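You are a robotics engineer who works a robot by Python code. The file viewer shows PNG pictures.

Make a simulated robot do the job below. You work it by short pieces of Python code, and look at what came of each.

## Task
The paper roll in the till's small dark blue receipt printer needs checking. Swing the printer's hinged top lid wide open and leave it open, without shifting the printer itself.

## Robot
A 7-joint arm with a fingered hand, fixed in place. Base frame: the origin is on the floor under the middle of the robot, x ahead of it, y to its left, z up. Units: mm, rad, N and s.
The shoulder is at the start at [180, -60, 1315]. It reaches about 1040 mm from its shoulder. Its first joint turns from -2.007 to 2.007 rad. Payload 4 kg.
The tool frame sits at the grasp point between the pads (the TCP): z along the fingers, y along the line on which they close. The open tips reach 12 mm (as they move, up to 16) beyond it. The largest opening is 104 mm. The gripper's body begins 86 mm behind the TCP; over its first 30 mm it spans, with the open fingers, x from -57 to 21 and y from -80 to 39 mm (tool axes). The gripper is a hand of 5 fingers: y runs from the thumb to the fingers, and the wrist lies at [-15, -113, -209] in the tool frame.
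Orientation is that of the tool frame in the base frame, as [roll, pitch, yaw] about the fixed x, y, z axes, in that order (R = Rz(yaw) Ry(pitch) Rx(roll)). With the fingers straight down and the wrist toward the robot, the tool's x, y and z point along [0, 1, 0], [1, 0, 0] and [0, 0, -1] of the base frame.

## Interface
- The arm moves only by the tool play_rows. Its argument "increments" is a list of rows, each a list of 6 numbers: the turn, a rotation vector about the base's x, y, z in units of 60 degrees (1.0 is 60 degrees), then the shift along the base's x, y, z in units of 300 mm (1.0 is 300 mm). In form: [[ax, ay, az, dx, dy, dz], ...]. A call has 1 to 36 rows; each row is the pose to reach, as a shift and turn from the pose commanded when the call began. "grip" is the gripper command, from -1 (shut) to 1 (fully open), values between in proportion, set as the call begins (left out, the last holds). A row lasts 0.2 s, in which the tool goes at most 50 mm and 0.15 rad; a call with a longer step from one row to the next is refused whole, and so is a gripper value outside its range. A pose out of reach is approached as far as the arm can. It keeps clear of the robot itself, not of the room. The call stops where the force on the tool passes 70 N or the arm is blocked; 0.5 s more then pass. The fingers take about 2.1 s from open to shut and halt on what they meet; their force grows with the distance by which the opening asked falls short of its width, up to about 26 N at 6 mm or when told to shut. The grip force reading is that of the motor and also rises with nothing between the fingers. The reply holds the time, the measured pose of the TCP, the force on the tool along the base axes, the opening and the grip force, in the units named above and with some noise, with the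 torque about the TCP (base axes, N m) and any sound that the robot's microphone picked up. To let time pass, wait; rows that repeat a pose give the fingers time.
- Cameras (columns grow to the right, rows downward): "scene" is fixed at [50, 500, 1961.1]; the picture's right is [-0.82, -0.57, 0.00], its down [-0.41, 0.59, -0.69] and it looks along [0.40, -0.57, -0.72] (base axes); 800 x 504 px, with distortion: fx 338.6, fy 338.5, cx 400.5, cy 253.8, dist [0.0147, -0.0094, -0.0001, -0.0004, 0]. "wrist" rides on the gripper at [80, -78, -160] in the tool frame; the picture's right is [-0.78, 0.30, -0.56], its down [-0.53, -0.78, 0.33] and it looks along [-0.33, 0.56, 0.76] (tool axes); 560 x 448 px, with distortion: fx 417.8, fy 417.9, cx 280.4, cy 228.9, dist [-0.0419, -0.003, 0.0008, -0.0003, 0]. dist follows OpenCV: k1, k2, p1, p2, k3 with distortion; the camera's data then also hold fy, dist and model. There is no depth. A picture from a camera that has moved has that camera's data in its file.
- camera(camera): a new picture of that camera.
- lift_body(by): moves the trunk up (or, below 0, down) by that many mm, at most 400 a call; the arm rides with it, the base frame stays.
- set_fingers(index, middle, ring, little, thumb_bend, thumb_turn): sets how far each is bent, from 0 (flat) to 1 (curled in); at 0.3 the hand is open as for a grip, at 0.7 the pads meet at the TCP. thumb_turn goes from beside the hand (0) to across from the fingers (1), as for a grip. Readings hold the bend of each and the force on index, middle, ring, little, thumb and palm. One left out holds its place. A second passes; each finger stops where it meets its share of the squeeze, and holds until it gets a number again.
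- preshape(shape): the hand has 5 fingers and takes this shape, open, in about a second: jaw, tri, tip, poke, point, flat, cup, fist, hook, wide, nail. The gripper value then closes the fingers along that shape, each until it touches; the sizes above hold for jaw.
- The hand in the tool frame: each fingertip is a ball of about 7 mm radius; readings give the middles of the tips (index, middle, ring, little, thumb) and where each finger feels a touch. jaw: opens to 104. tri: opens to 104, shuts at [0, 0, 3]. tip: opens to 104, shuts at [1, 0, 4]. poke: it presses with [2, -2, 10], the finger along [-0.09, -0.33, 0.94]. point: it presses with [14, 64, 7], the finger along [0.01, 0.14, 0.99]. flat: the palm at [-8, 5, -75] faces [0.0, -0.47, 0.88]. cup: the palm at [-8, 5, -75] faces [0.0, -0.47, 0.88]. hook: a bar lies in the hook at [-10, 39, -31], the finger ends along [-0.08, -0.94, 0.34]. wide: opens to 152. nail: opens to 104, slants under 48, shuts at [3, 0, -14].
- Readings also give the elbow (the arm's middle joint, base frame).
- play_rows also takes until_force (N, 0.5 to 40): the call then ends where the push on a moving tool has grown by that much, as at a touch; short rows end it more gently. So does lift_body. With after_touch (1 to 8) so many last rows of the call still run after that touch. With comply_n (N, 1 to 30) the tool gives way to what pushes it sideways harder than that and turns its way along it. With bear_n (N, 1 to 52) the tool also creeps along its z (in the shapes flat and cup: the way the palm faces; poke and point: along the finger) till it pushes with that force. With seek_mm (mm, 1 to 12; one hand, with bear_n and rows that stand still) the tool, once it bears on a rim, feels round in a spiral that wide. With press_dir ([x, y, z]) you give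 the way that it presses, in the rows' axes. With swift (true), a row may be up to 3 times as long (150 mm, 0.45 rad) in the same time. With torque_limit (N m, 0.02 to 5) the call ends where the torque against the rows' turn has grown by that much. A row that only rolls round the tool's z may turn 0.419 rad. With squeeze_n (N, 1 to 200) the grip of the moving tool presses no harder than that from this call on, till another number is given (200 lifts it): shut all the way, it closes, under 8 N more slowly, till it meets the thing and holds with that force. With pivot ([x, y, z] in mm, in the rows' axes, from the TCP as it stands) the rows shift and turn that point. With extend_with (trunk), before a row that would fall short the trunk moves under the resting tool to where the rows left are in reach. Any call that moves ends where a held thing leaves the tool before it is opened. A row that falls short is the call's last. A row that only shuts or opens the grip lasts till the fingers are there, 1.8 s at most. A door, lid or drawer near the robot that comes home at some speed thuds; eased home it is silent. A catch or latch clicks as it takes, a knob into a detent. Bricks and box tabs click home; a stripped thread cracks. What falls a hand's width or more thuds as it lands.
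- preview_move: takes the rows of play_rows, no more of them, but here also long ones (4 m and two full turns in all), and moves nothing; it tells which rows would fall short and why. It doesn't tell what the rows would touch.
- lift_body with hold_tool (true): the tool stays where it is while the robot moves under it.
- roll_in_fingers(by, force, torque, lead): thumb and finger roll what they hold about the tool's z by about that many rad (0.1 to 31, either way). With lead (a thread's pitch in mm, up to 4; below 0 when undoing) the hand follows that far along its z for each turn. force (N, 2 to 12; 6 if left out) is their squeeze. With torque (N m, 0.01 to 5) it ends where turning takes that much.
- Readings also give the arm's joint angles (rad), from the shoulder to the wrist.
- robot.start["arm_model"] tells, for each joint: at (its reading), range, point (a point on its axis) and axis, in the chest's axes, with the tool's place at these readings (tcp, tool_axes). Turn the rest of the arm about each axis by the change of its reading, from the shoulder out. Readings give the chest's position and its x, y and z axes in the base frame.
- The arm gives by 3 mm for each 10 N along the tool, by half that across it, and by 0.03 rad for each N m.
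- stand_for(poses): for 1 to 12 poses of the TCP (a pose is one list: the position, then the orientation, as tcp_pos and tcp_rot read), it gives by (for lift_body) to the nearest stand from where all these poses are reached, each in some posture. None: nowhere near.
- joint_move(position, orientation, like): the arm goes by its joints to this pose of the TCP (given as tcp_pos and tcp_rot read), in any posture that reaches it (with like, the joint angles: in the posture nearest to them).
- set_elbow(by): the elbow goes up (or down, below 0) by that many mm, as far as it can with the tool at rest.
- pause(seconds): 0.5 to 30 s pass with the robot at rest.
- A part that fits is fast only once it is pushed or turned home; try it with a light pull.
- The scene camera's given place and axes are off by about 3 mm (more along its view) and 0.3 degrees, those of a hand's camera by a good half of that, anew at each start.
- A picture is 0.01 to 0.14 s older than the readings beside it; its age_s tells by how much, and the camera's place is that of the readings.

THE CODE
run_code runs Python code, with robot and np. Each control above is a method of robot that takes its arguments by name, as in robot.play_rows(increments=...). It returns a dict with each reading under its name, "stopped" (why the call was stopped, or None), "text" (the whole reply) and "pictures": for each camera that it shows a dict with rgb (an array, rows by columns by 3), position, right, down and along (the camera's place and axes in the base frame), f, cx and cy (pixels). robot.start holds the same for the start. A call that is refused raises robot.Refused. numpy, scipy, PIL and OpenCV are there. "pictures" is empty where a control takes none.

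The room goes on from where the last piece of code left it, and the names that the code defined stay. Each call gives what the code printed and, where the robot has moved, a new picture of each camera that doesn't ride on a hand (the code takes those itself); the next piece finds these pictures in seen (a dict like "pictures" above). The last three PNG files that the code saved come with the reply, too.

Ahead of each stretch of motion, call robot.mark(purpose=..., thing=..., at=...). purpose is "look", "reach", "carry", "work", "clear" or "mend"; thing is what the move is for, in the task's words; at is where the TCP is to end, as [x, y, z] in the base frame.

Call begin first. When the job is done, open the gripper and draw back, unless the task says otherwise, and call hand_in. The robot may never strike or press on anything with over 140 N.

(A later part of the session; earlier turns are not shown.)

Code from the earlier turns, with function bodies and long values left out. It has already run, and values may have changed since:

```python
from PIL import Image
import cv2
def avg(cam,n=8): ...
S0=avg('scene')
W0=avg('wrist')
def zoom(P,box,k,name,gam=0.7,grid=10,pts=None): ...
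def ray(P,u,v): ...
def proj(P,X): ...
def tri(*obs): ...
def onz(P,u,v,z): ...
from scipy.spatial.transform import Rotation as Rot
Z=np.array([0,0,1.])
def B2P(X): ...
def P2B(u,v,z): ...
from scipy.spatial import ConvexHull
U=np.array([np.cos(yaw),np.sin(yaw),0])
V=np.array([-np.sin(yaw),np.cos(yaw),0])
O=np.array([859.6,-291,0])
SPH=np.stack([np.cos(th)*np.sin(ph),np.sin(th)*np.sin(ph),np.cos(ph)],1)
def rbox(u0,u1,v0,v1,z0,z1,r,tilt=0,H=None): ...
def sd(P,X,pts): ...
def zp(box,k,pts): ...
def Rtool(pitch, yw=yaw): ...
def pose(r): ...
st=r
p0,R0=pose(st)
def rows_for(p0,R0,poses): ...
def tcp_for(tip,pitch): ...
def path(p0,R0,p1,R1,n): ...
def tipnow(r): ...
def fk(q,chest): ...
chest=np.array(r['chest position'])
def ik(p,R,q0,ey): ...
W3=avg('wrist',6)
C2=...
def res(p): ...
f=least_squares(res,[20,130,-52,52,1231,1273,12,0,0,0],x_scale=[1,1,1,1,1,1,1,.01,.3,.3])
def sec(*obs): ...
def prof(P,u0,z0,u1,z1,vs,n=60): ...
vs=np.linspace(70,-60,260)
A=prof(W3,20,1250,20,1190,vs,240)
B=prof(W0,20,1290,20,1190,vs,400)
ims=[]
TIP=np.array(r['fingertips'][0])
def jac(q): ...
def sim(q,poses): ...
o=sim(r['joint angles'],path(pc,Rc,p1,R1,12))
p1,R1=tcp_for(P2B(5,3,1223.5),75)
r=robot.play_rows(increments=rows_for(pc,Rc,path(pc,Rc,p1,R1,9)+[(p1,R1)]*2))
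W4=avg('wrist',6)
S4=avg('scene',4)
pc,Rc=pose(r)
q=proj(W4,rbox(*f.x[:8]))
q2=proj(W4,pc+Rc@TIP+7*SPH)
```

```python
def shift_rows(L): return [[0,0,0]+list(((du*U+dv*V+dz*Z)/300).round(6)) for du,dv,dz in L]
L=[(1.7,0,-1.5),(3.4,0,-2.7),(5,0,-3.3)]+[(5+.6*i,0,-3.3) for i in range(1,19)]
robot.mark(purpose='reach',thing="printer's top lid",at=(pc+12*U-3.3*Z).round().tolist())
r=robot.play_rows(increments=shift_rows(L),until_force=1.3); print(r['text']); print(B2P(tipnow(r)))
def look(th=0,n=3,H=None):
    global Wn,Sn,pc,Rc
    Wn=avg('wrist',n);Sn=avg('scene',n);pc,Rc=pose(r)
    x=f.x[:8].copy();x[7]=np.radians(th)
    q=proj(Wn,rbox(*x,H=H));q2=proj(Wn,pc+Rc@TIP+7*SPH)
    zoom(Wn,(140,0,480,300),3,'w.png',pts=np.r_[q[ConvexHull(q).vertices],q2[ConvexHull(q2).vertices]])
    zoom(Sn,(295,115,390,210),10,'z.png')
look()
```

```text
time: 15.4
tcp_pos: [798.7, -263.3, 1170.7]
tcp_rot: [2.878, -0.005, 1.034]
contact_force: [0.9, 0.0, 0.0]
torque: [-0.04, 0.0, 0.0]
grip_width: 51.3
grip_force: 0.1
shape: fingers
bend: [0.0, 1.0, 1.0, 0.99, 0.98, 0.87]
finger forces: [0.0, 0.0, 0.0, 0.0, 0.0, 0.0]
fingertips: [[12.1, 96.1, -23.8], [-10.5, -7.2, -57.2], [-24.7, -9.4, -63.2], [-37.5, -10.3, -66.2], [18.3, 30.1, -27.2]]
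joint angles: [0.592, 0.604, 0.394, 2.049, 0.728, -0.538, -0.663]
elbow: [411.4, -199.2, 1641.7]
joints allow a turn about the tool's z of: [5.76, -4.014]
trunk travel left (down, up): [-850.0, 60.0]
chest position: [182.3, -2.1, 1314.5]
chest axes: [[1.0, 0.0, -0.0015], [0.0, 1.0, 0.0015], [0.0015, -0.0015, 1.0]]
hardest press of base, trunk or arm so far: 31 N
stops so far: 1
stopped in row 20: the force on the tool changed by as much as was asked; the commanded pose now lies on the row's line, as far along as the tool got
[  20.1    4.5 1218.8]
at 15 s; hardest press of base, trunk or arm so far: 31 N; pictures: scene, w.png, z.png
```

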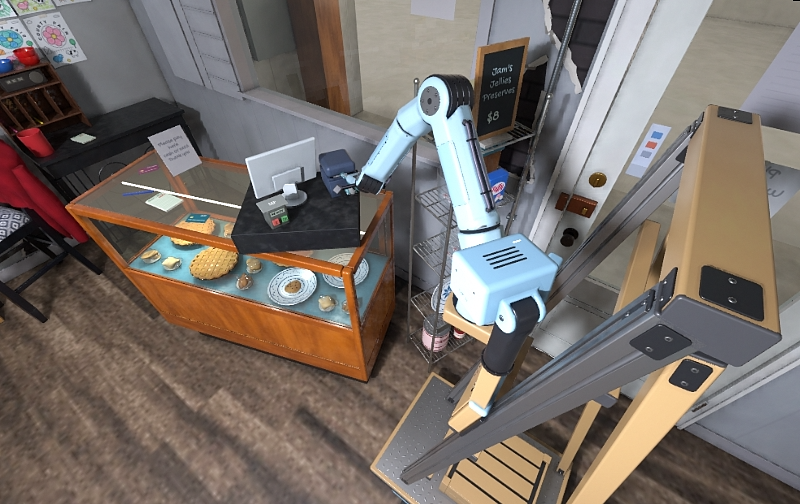

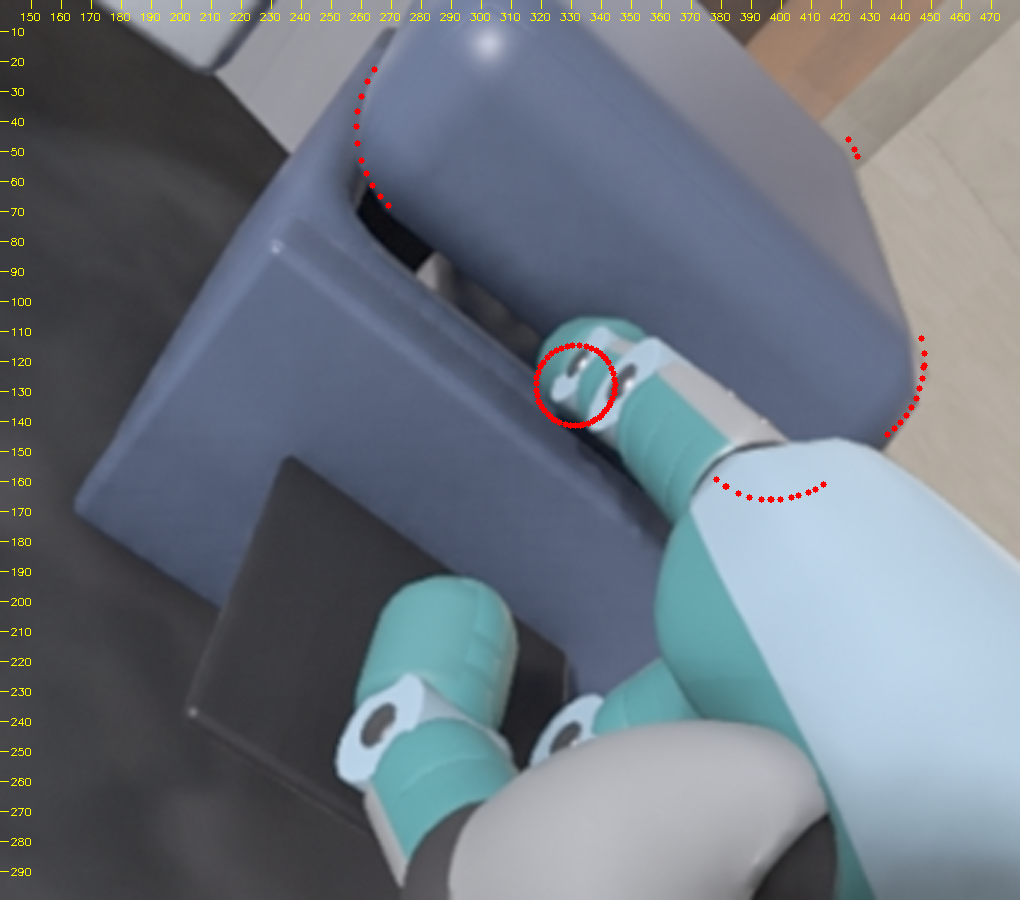

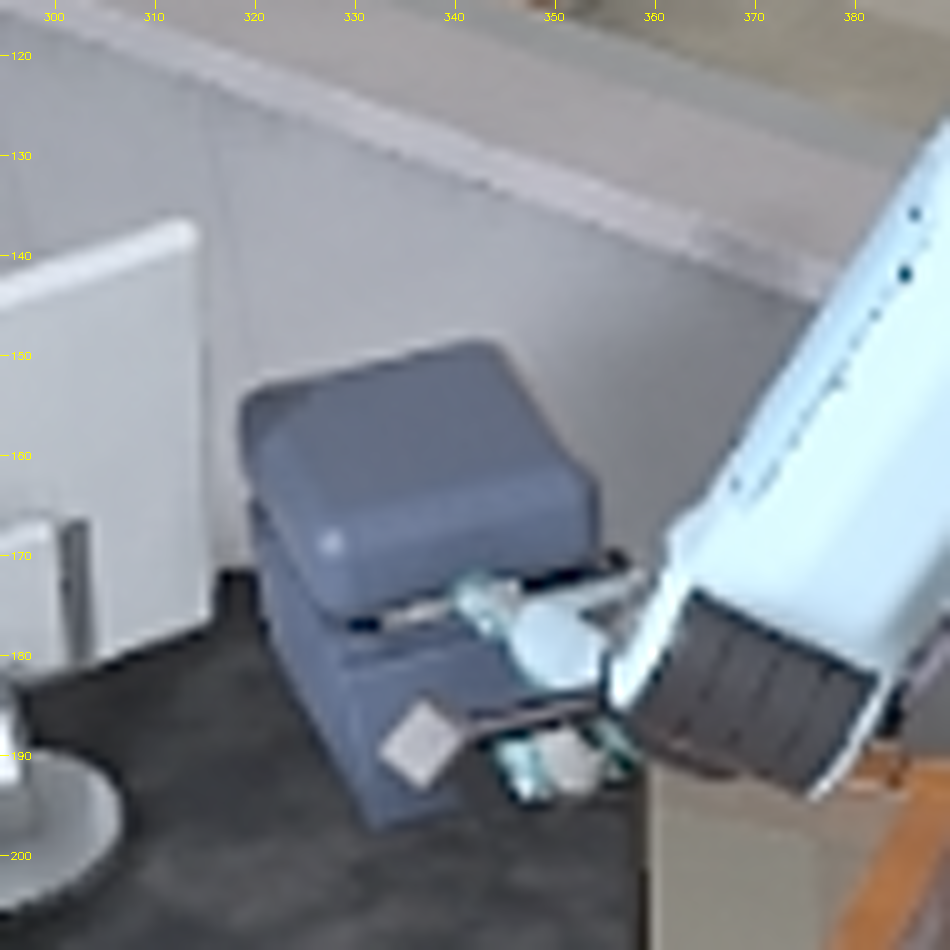

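```python
def arc(T0,H,deg,inw=0):
    d=np.array(T0)-np.array(H);d=d*(1-inw/np.linalg.norm(d));a=np.radians(deg)
    return np.array(H)+np.array([d[0]*np.cos(a)+d[1]*np.sin(a),-d[0]*np.sin(a)+d[1]*np.cos(a)])
H=(143,1221);T0=np.array([20.5,1219.5])
L=[]
for a in [.7,1.6,2.8,4.2,5.8,7.4,9,10.6,12.2,13.6,14.6,15,15,15]:
    d=arc(T0,H,a,inw=min(1,a/3))-T0;L.append((d[0],0,d[1]))
robot.mark(purpose='work',thing="printer's top lid",at=(pc+L[-1][0]*U+L[-1][2]*Z).round().tolist())
r=robot.play_rows(increments=shift_rows(L),until_force=4); print(r['text']); print(B2P(tipnow(r)))
look(15,H=H)
```

```text
time: 17.6
tcp_pos: [799.5, -265.0, 1188.6]
tcp_rot: [2.872, -0.005, 1.036]
contact_force: [-0.4, 0.9, -1.2]
torque: [-0.09, -0.09, 0.02]
grip_width: 49.9
grip_force: 0.2
shape: fingers
bend: [0.01, 1.0, 1.0, 0.99, 0.98, 0.87]
finger forces: [1.3, 0.0, 0.0, 0.0, 0.0, 0.1]
fingertips: [[12.0, 95.0, -24.0], [-10.5, -7.2, -57.2], [-24.7, -9.4, -63.2], [-37.5, -10.3, -66.2], [18.3, 30.1, -27.2]]
touch: [[8.3, 104.2, -23.6], -, -, -, -]
joint angles: [0.578, 0.569, 0.379, 2.042, 0.761, -0.504, -0.684]
elbow: [405.0, -189.3, 1650.5]
joints allow a turn about the tool's z of: [5.76, -4.014]
trunk travel left (down, up): [-850.0, 60.0]
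chest position: [182.2, -2.0, 1314.5]
chest axes: [[1.0, 0.0, -0.0014], [0.0, 1.0, 0.0014], [0.0014, -0.0014, 1.0]]
hardest press of base, trunk or arm so far: 31 N
stops so far: 1
stopped in row 9: the force on the tool changed by as much as was asked; the commanded pose now lies on the row's line, as far along as the tool got
[  20.2    3.5 1237.1]
at 18 s; hardest press of base, trunk or arm so far: 31 N; pictures: scene, w.png, z.png
```

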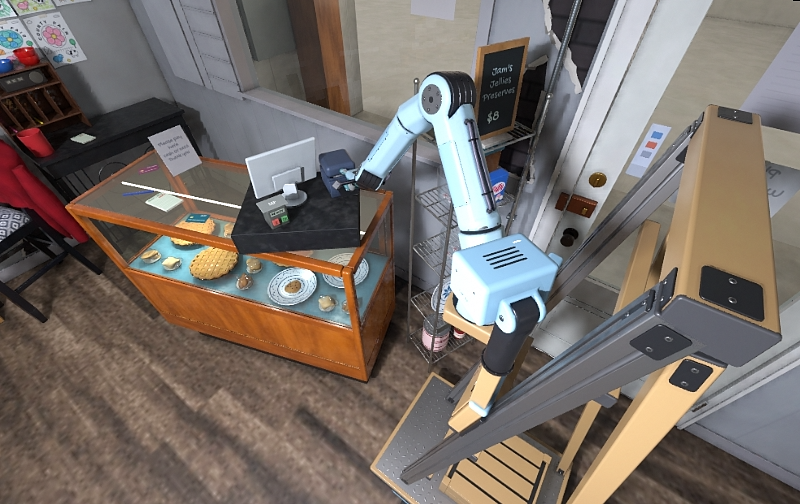

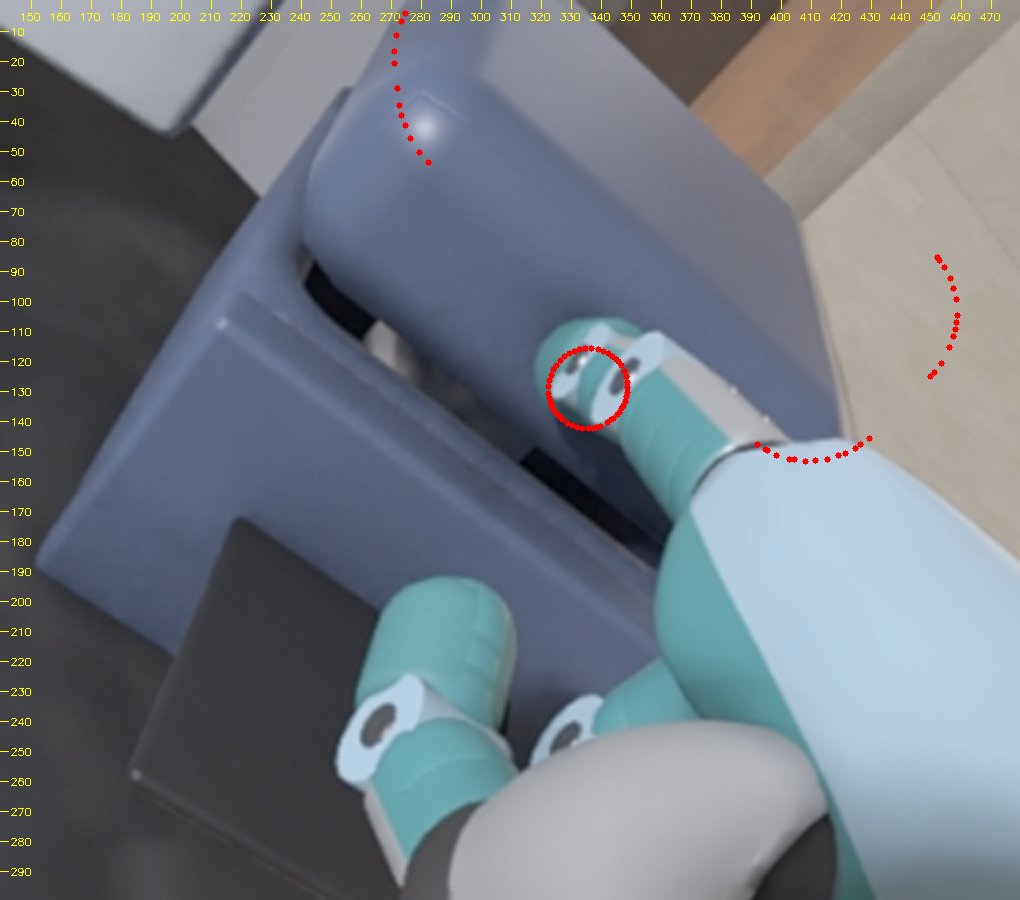

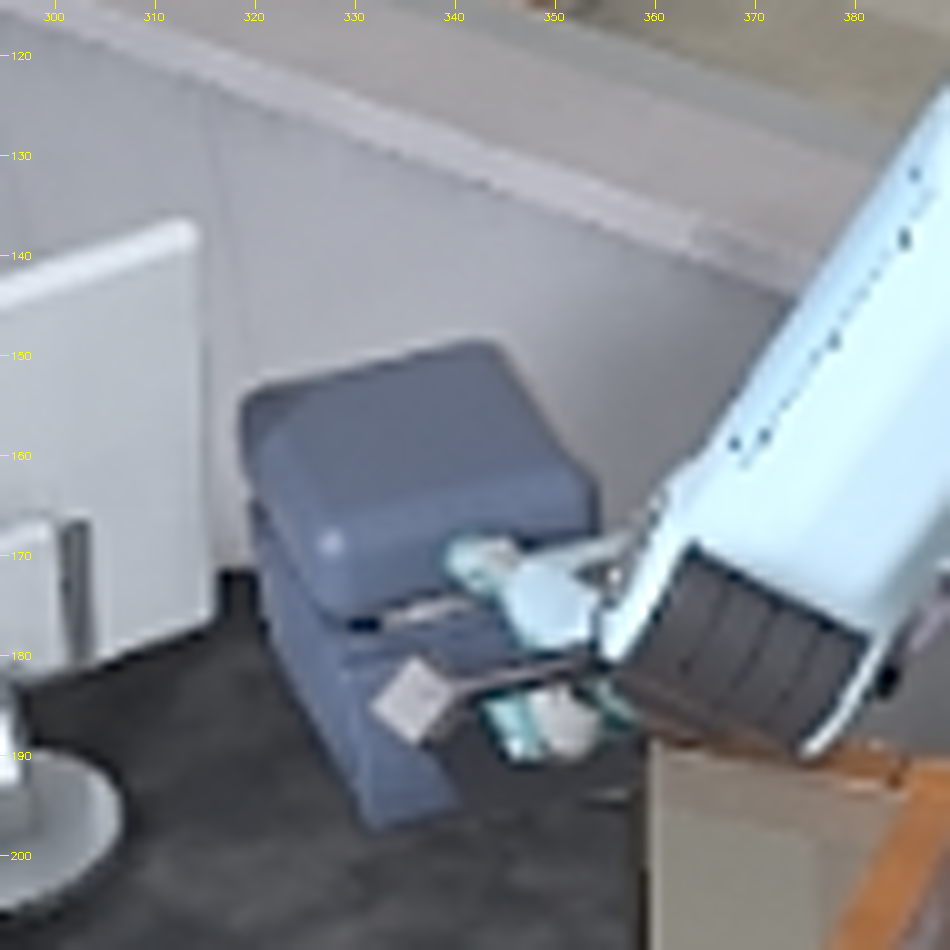

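```python
W5=avg('wrist',8);S5=avg('scene',10)
def crop(P,box,k,gam=.7):
    x0,y0,x1,y1=box;a=(np.clip(P['rgb'],0,255)/255.)**gam*255
    return cv2.resize(a[y0:y1,x0:x1].astype(np.float32),None,fx=k,fy=k,interpolation=cv2.INTER_CUBIC)
box=(310,140,370,205);a=crop(S0,box,8);b=crop(S5,box,8)
Image.fromarray(np.hstack([a,b,128+3*(b-a)]).clip(0,255).astype(np.uint8)).save('z.png')
print('touch',B2P(pc+Rc@np.array(r['touch'][0])) if not isinstance(r['touch'],str) else r['touch'])
q=proj(W5,rbox(*f.x[:8]))
pts=[tri((W0,*a),(W3,*b))[0] for a,b in C2.values()]
zoom(W5,(120,0,460,320),3,'w.png',pts=np.r_[q[ConvexHull(q).vertices],proj(W5,pts)])
print(B2P(pc+Rc@np.array([8.3,104.2,-23.6])))
```

```text
touch [  29.2   -0.2 1239.1]
[  29.2   -0.2 1239.1]
at 18 s; hardest press of base, trunk or arm so far: 31 N; pictures: z.png, w.png
```

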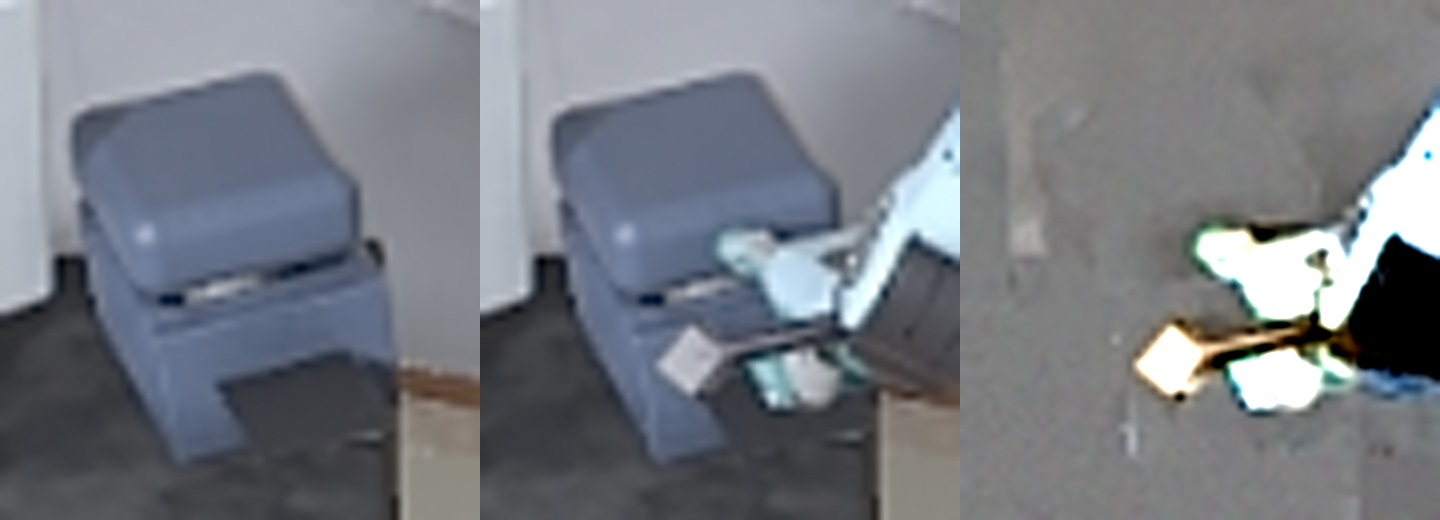

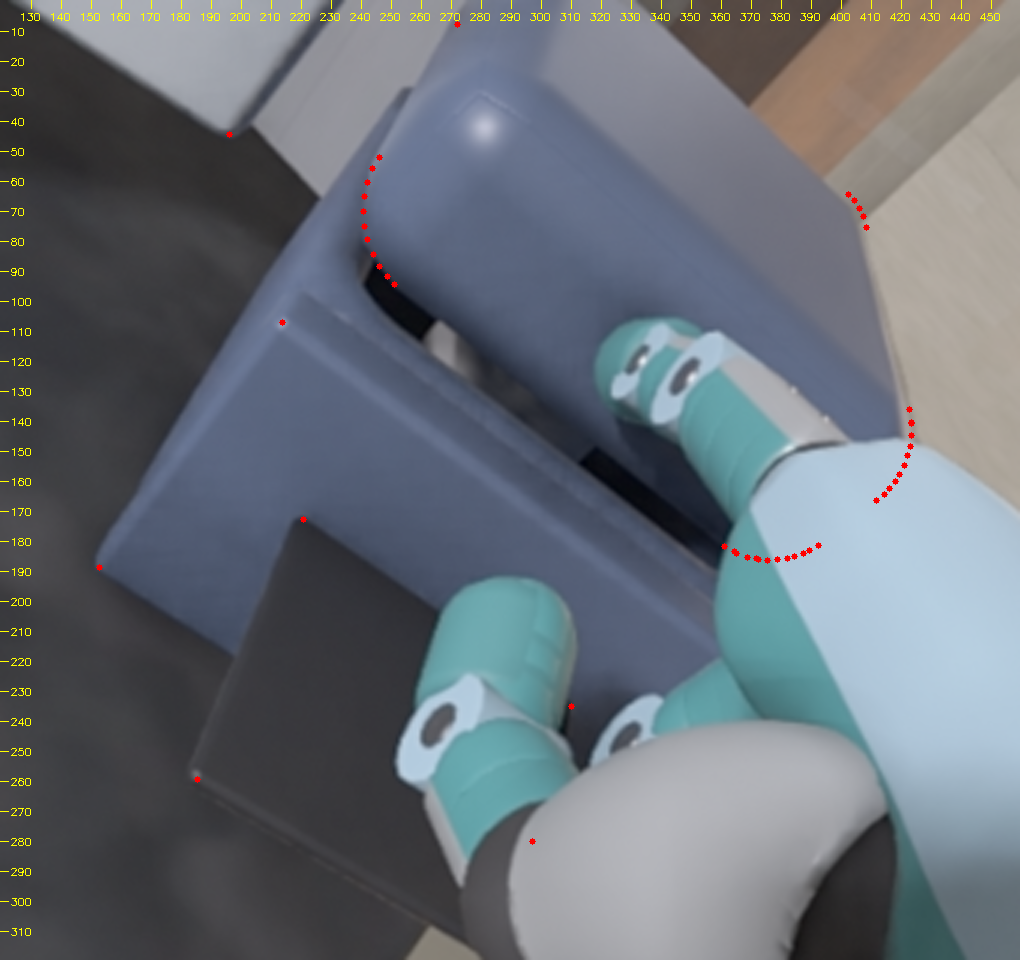

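```python
zoom(W5,(225,60,385,210),7,'w.png',gam=.45)
zoom(W4,(235,0,345,135),7,'z.png',gam=.45)
zoom(W0,(225,150,325,250),10,'y.png',gam=.6)
```

```text
at 18 s; hardest press of base, trunk or arm so far: 31 N; pictures: w.png, z.png, y.png
```

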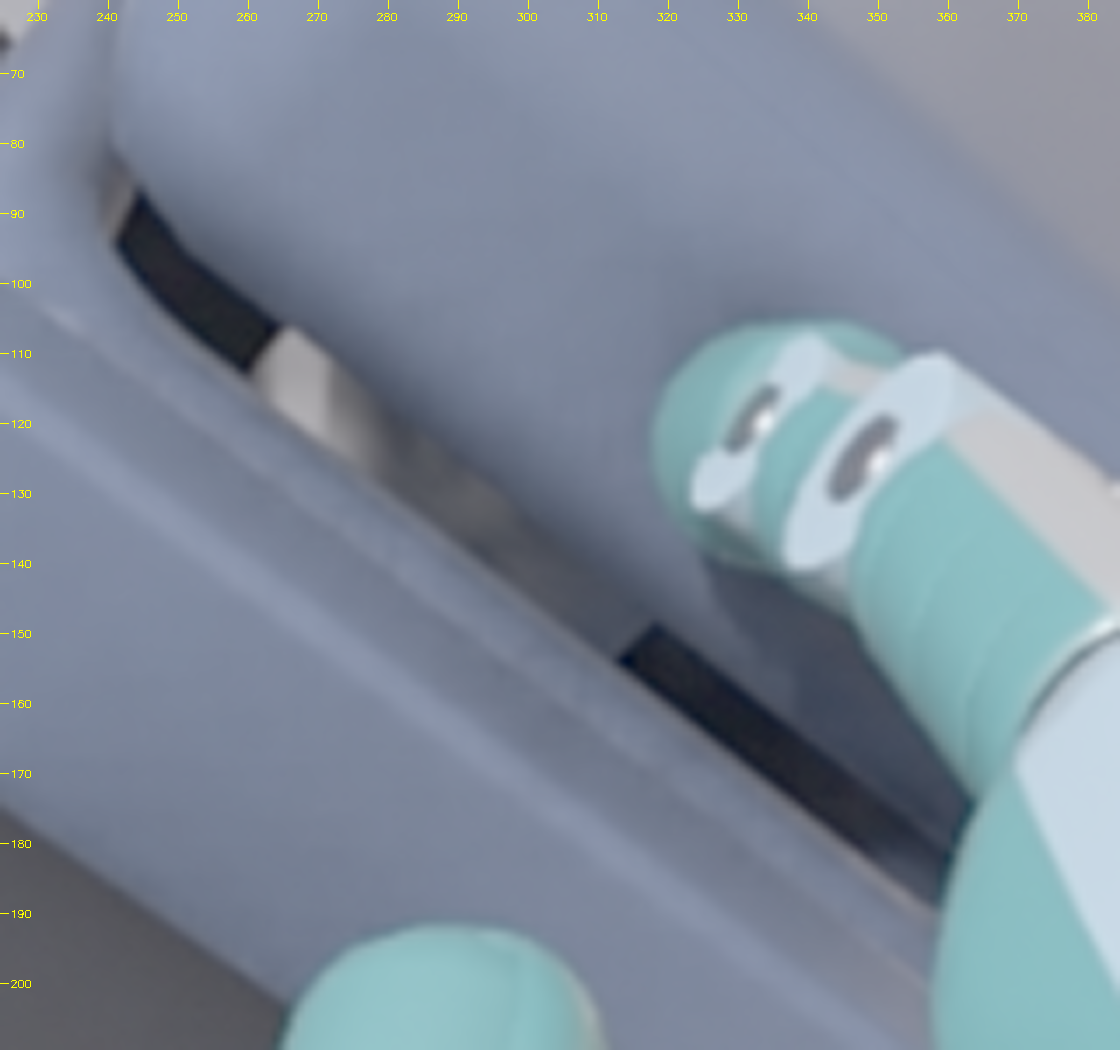

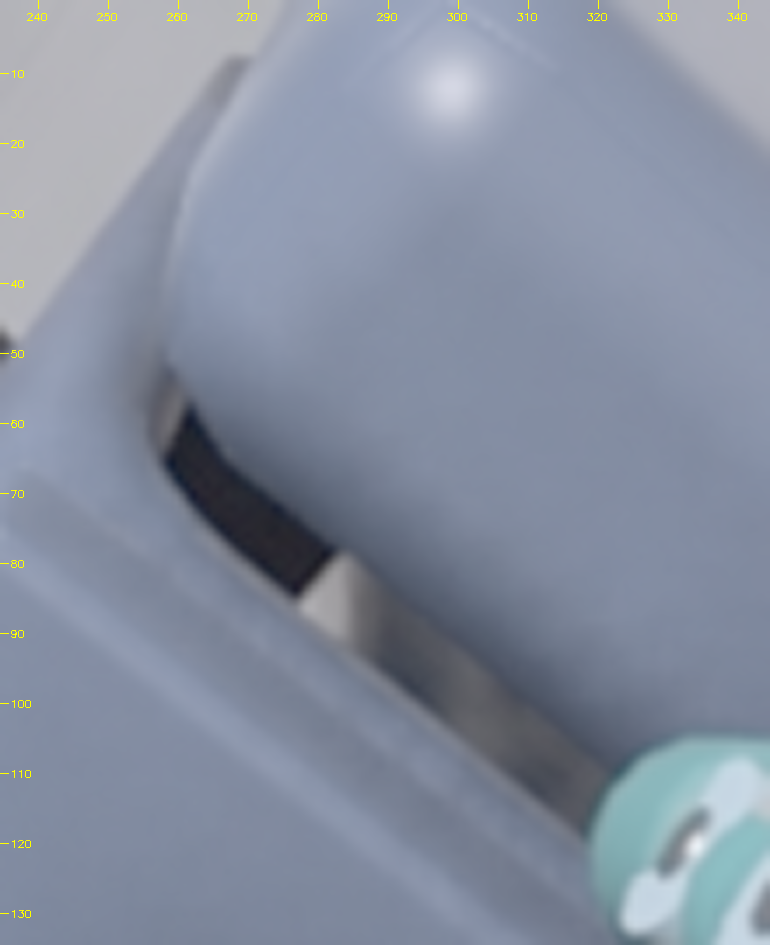

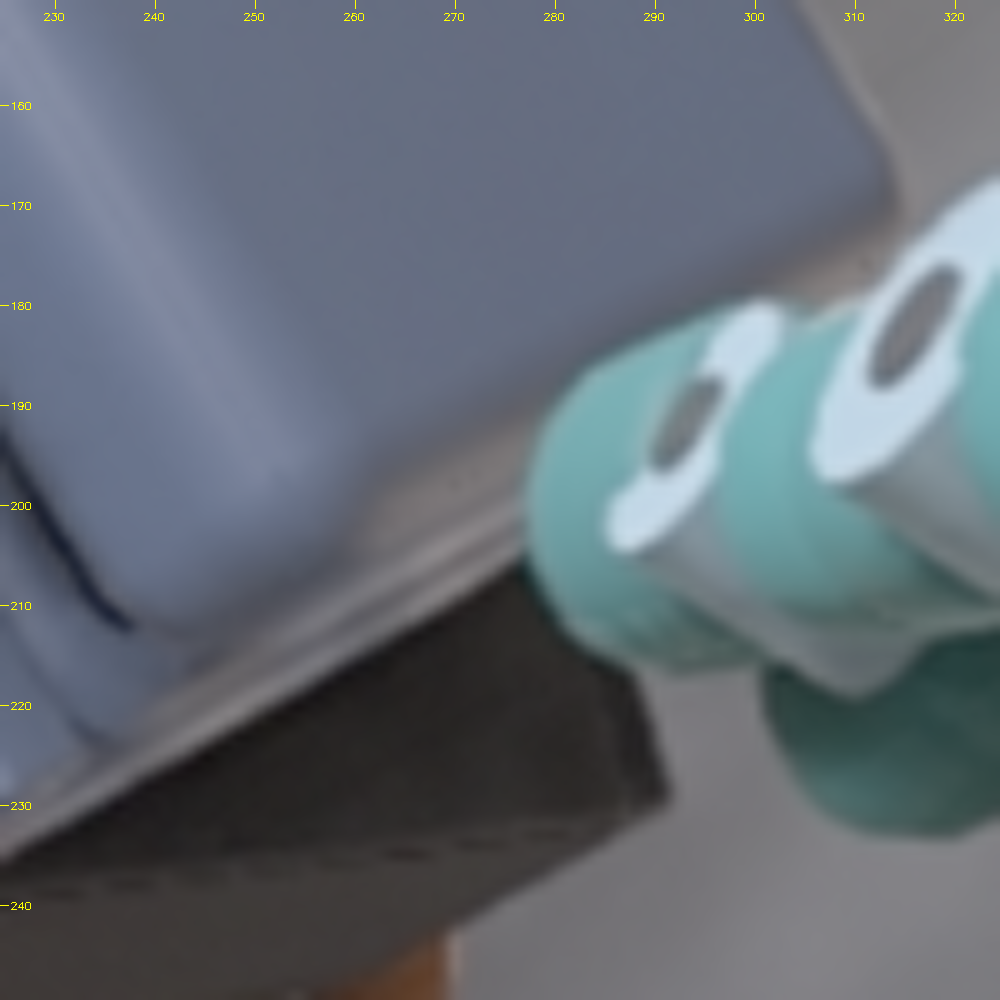

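```python
def rep(r):
    F=np.array(r.get('mean force',r['contact_force']))
    print('t',r['time'],'tip',B2P(tipnow(r)),'tcp',B2P(r['tcp_pos']),'F(u,v,z)',np.round([F@U,F@V,F[2]],2),'mean' if 'mean force' in r else '','tqV',round(float(np.array(r['torque'])@V),3),'ff',r['finger forces'],'tipTool',r['fingertips'][0],'elbow',r['elbow'])
    if 'touch' in r:
        p,R=pose(r);print('touch',[B2P(p+R@np.array(t)) if isinstance(t,(list,tuple)) else None for t in r['touch']])
    print('stopped:',r['stopped'],[l for l in r['text'].split('\n') if 'sound' in l or 'heard' in l or 'leant' in l])
L=[(-2,0,-1),(-3.5,0,-5),(-4,0,-10),(-4,0,-14),(-3.7,0,-16.5)]+[(-3.5+.15*i,0,-17.3-.7*i) for i in range(9)]
robot.mark(purpose='mend',thing="printer's top lid",at=(pc+3*U-21*Z).round().tolist())
r=robot.play_rows(increments=shift_rows(L),until_force=2); rep(r)
look(0)
```

```text
t 21.6 tip [  20.3    5.  1220.4] tcp [ -68.8   -6.5 1164.1] F(u,v,z) [-3.51 -1.14 -0.1 ]  tqV -0.191 ff [2.9, 0.1, 0.1, 0.0, 0.0, 0.0] tipTool [11.9, 100.8, -30.7] elbow [418.0, -200.0, 1638.7]
touch [array([  28. ,    2.1, 1222.3]), None, None, None, None]
stopped: stopped in row 14: the force on the tool changed by as much as was asked; the commanded pose now lies on the row's line, as far along as the tool got []
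at 22 s; hardest press of base, trunk or arm so far: 31 N; pictures: scene, w.png, z.png
```

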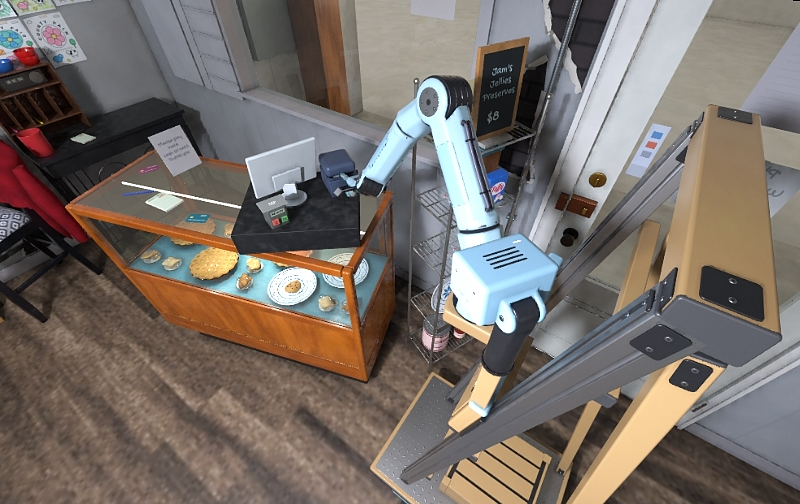

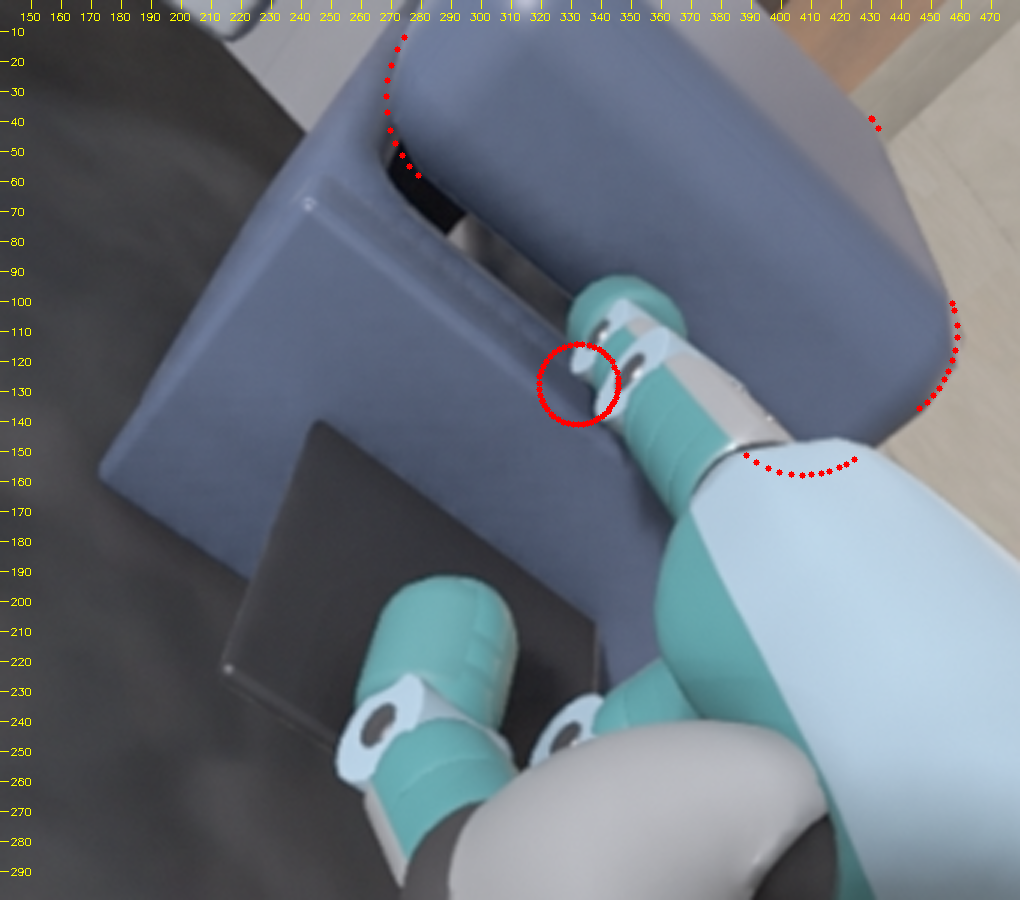

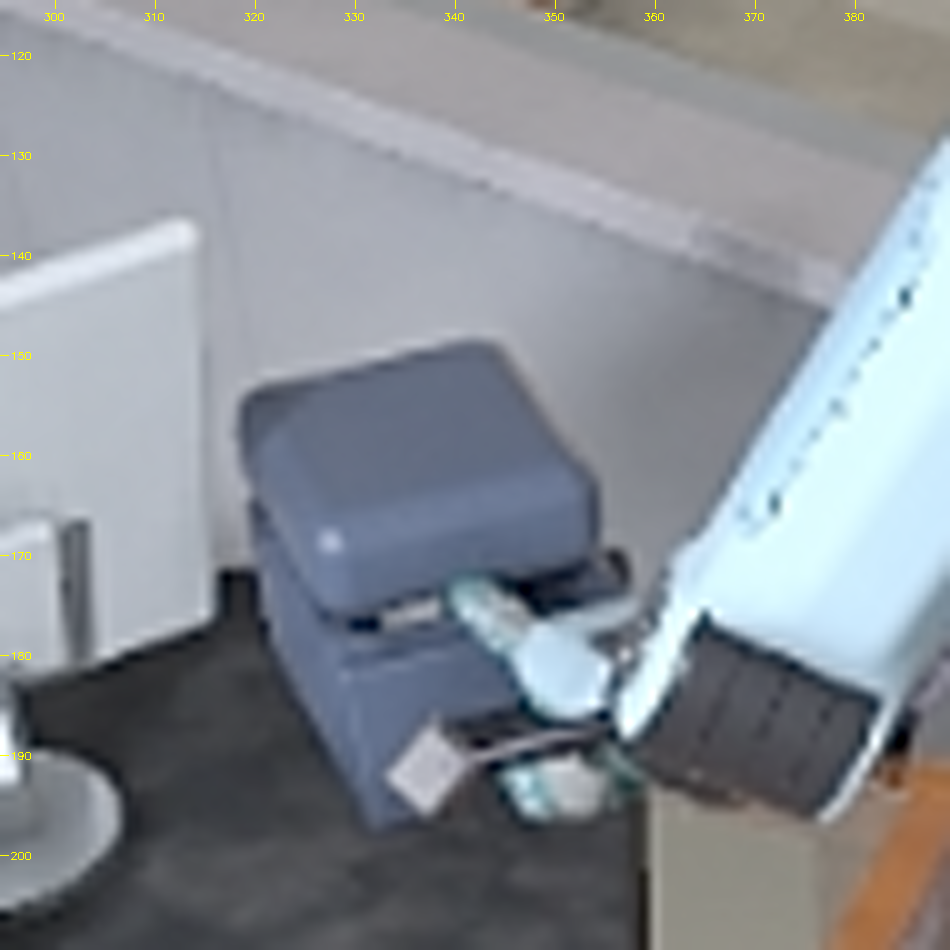

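```python
L=[(.7,0,1.3),(1.5,0,2.8),(2.3,0,4.4),(3.1,0,6),(3.9,0,7.6),(4.6,0,9.2),(5,0,10.8),(5.2,0,12)]+[(5.2,0,12)]*3
robot.mark(purpose='work',thing="printer's top lid",at=(pc+5*U+12*Z).round().tolist())
r=robot.play_rows(increments=shift_rows(L),until_force=7); rep(r)
look(0)
```

```text
t 24.4 tip [  23.4    1.4 1219.7] tcp [ -62.   -9. 1176.] F(u,v,z) [-2.43 -0.13 -0.33] mean tqV 0.0 ff [0.1, 0.0, 0.1, 0.1, 0.0, 0.0] tipTool [10.5, 93.7, -20.5] elbow [417.1, -194.7, 1643.8]
stopped: None []
at 24 s; hardest press of base, trunk or arm so far: 31 N; pictures: scene, w.png, z.png
```

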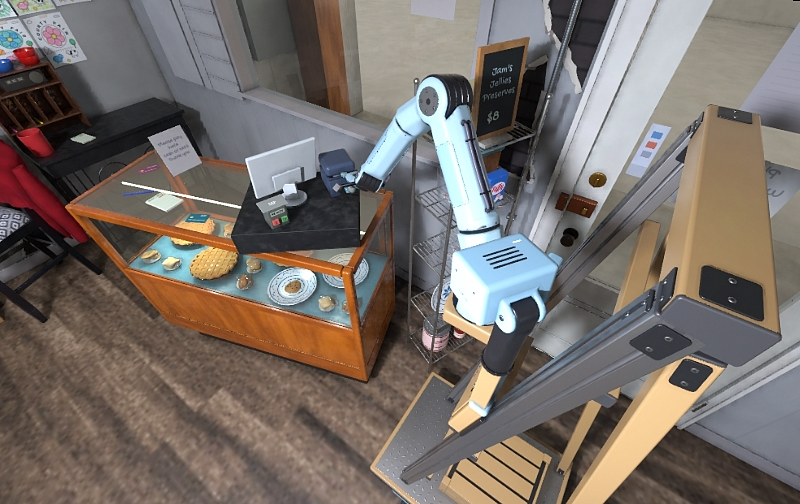

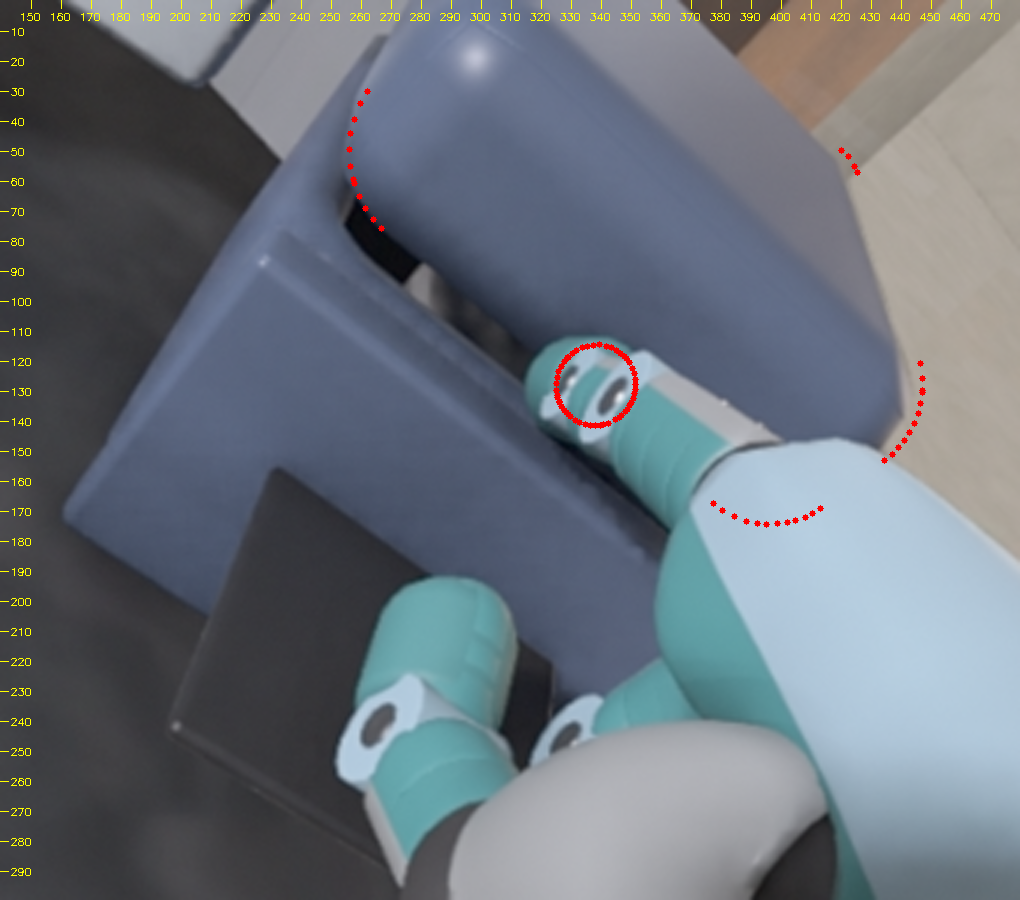

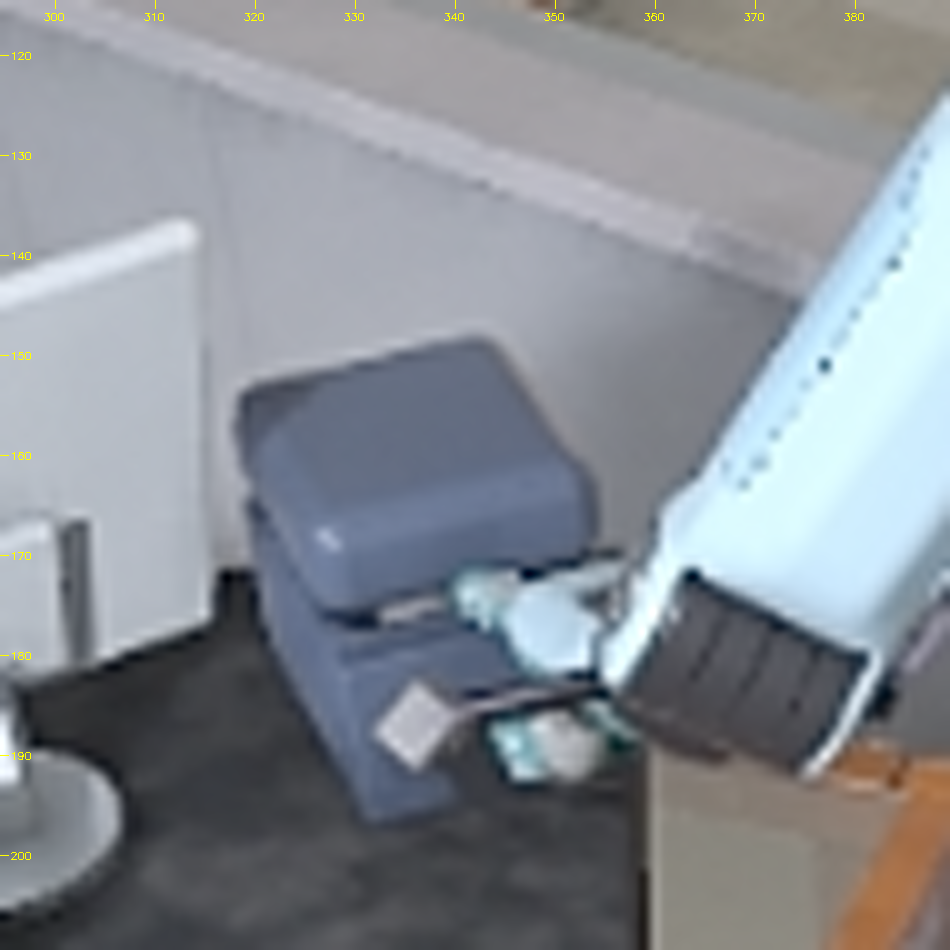

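```python
W6=avg('wrist',8);S6=avg('scene',10)
box=(310,140,370,205);a=crop(S0,box,8);b=crop(S6,box,8)
Image.fromarray(np.hstack([a,b,128+3*(b-a)]).clip(0,255).astype(np.uint8)).save('z.png')
q=proj(W6,rbox(*f.x[:8]))
zoom(W6,(140,0,460,300),3,'w.png',pts=np.r_[q[ConvexHull(q).vertices],proj(W6,pts)])
vs=np.linspace(70,-60,260)
ims=[]
for P in (W4,W5,W6):
    M=prof(P,28,1250,28,1190,vs,240);zt=1250
    im=cv2.resize(((M/255)**.6*255).astype(np.uint8),(440,M.shape[0]*2),interpolation=cv2.INTER_CUBIC)
    for z in range(1190,zt,5): cv2.putText(im,str(z),(2,(zt-z)*8+4),0,.35,(255,255,0),1); cv2.line(im,(34,(zt-z)*8),(44,(zt-z)*8),(255,255,0),1)
    ims.append(im);print(B2P(P['position']))
Image.fromarray(np.hstack(ims)).save('y.png')
print(r['text'])
```

```text
[-197.3   71.  1310.6]
[-182.6   72.1 1323.1]
[-177.8   72.5 1309.2]
time: 24.4
tcp_pos: [801.6, -267.2, 1176.0]
tcp_rot: [2.884, 0.001, 1.035]
contact_force: [0.0, -0.3, 1.0]
mean force: [-2.16, 1.13, -0.33]
torque: [-0.05, 0.03, 0.04]
grip_width: 48.9
grip_force: 0.0
shape: fingers
bend: [0.02, 1.0, 1.0, 0.99, 0.98, 0.87]
finger forces: [0.1, 0.0, 0.1, 0.1, 0.0, 0.0]
fingertips: [[10.5, 93.7, -20.5], [-10.5, -7.2, -57.2], [-24.7, -9.4, -63.2], [-37.5, -10.3, -66.2], [18.3, 29.9, -27.5]]
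joint angles: [0.571, 0.597, 0.368, 2.032, 0.747, -0.51, -0.677]
elbow: [417.1, -194.7, 1643.8]
joints allow a turn about the tool's z of: [5.76, -4.014]
trunk travel left (down, up): [-850.0, 60.0]
chest position: [182.4, -2.1, 1314.5]
chest axes: [[1.0, 0.0, -0.0015], [0.0, 1.0, 0.0015], [0.0015, -0.0015, 1.0]]
hardest press of base, trunk or arm so far: 31 N
stops so far: 1
at 24 s; hardest press of base, trunk or arm so far: 31 N; pictures: z.png, w.png, y.png
```

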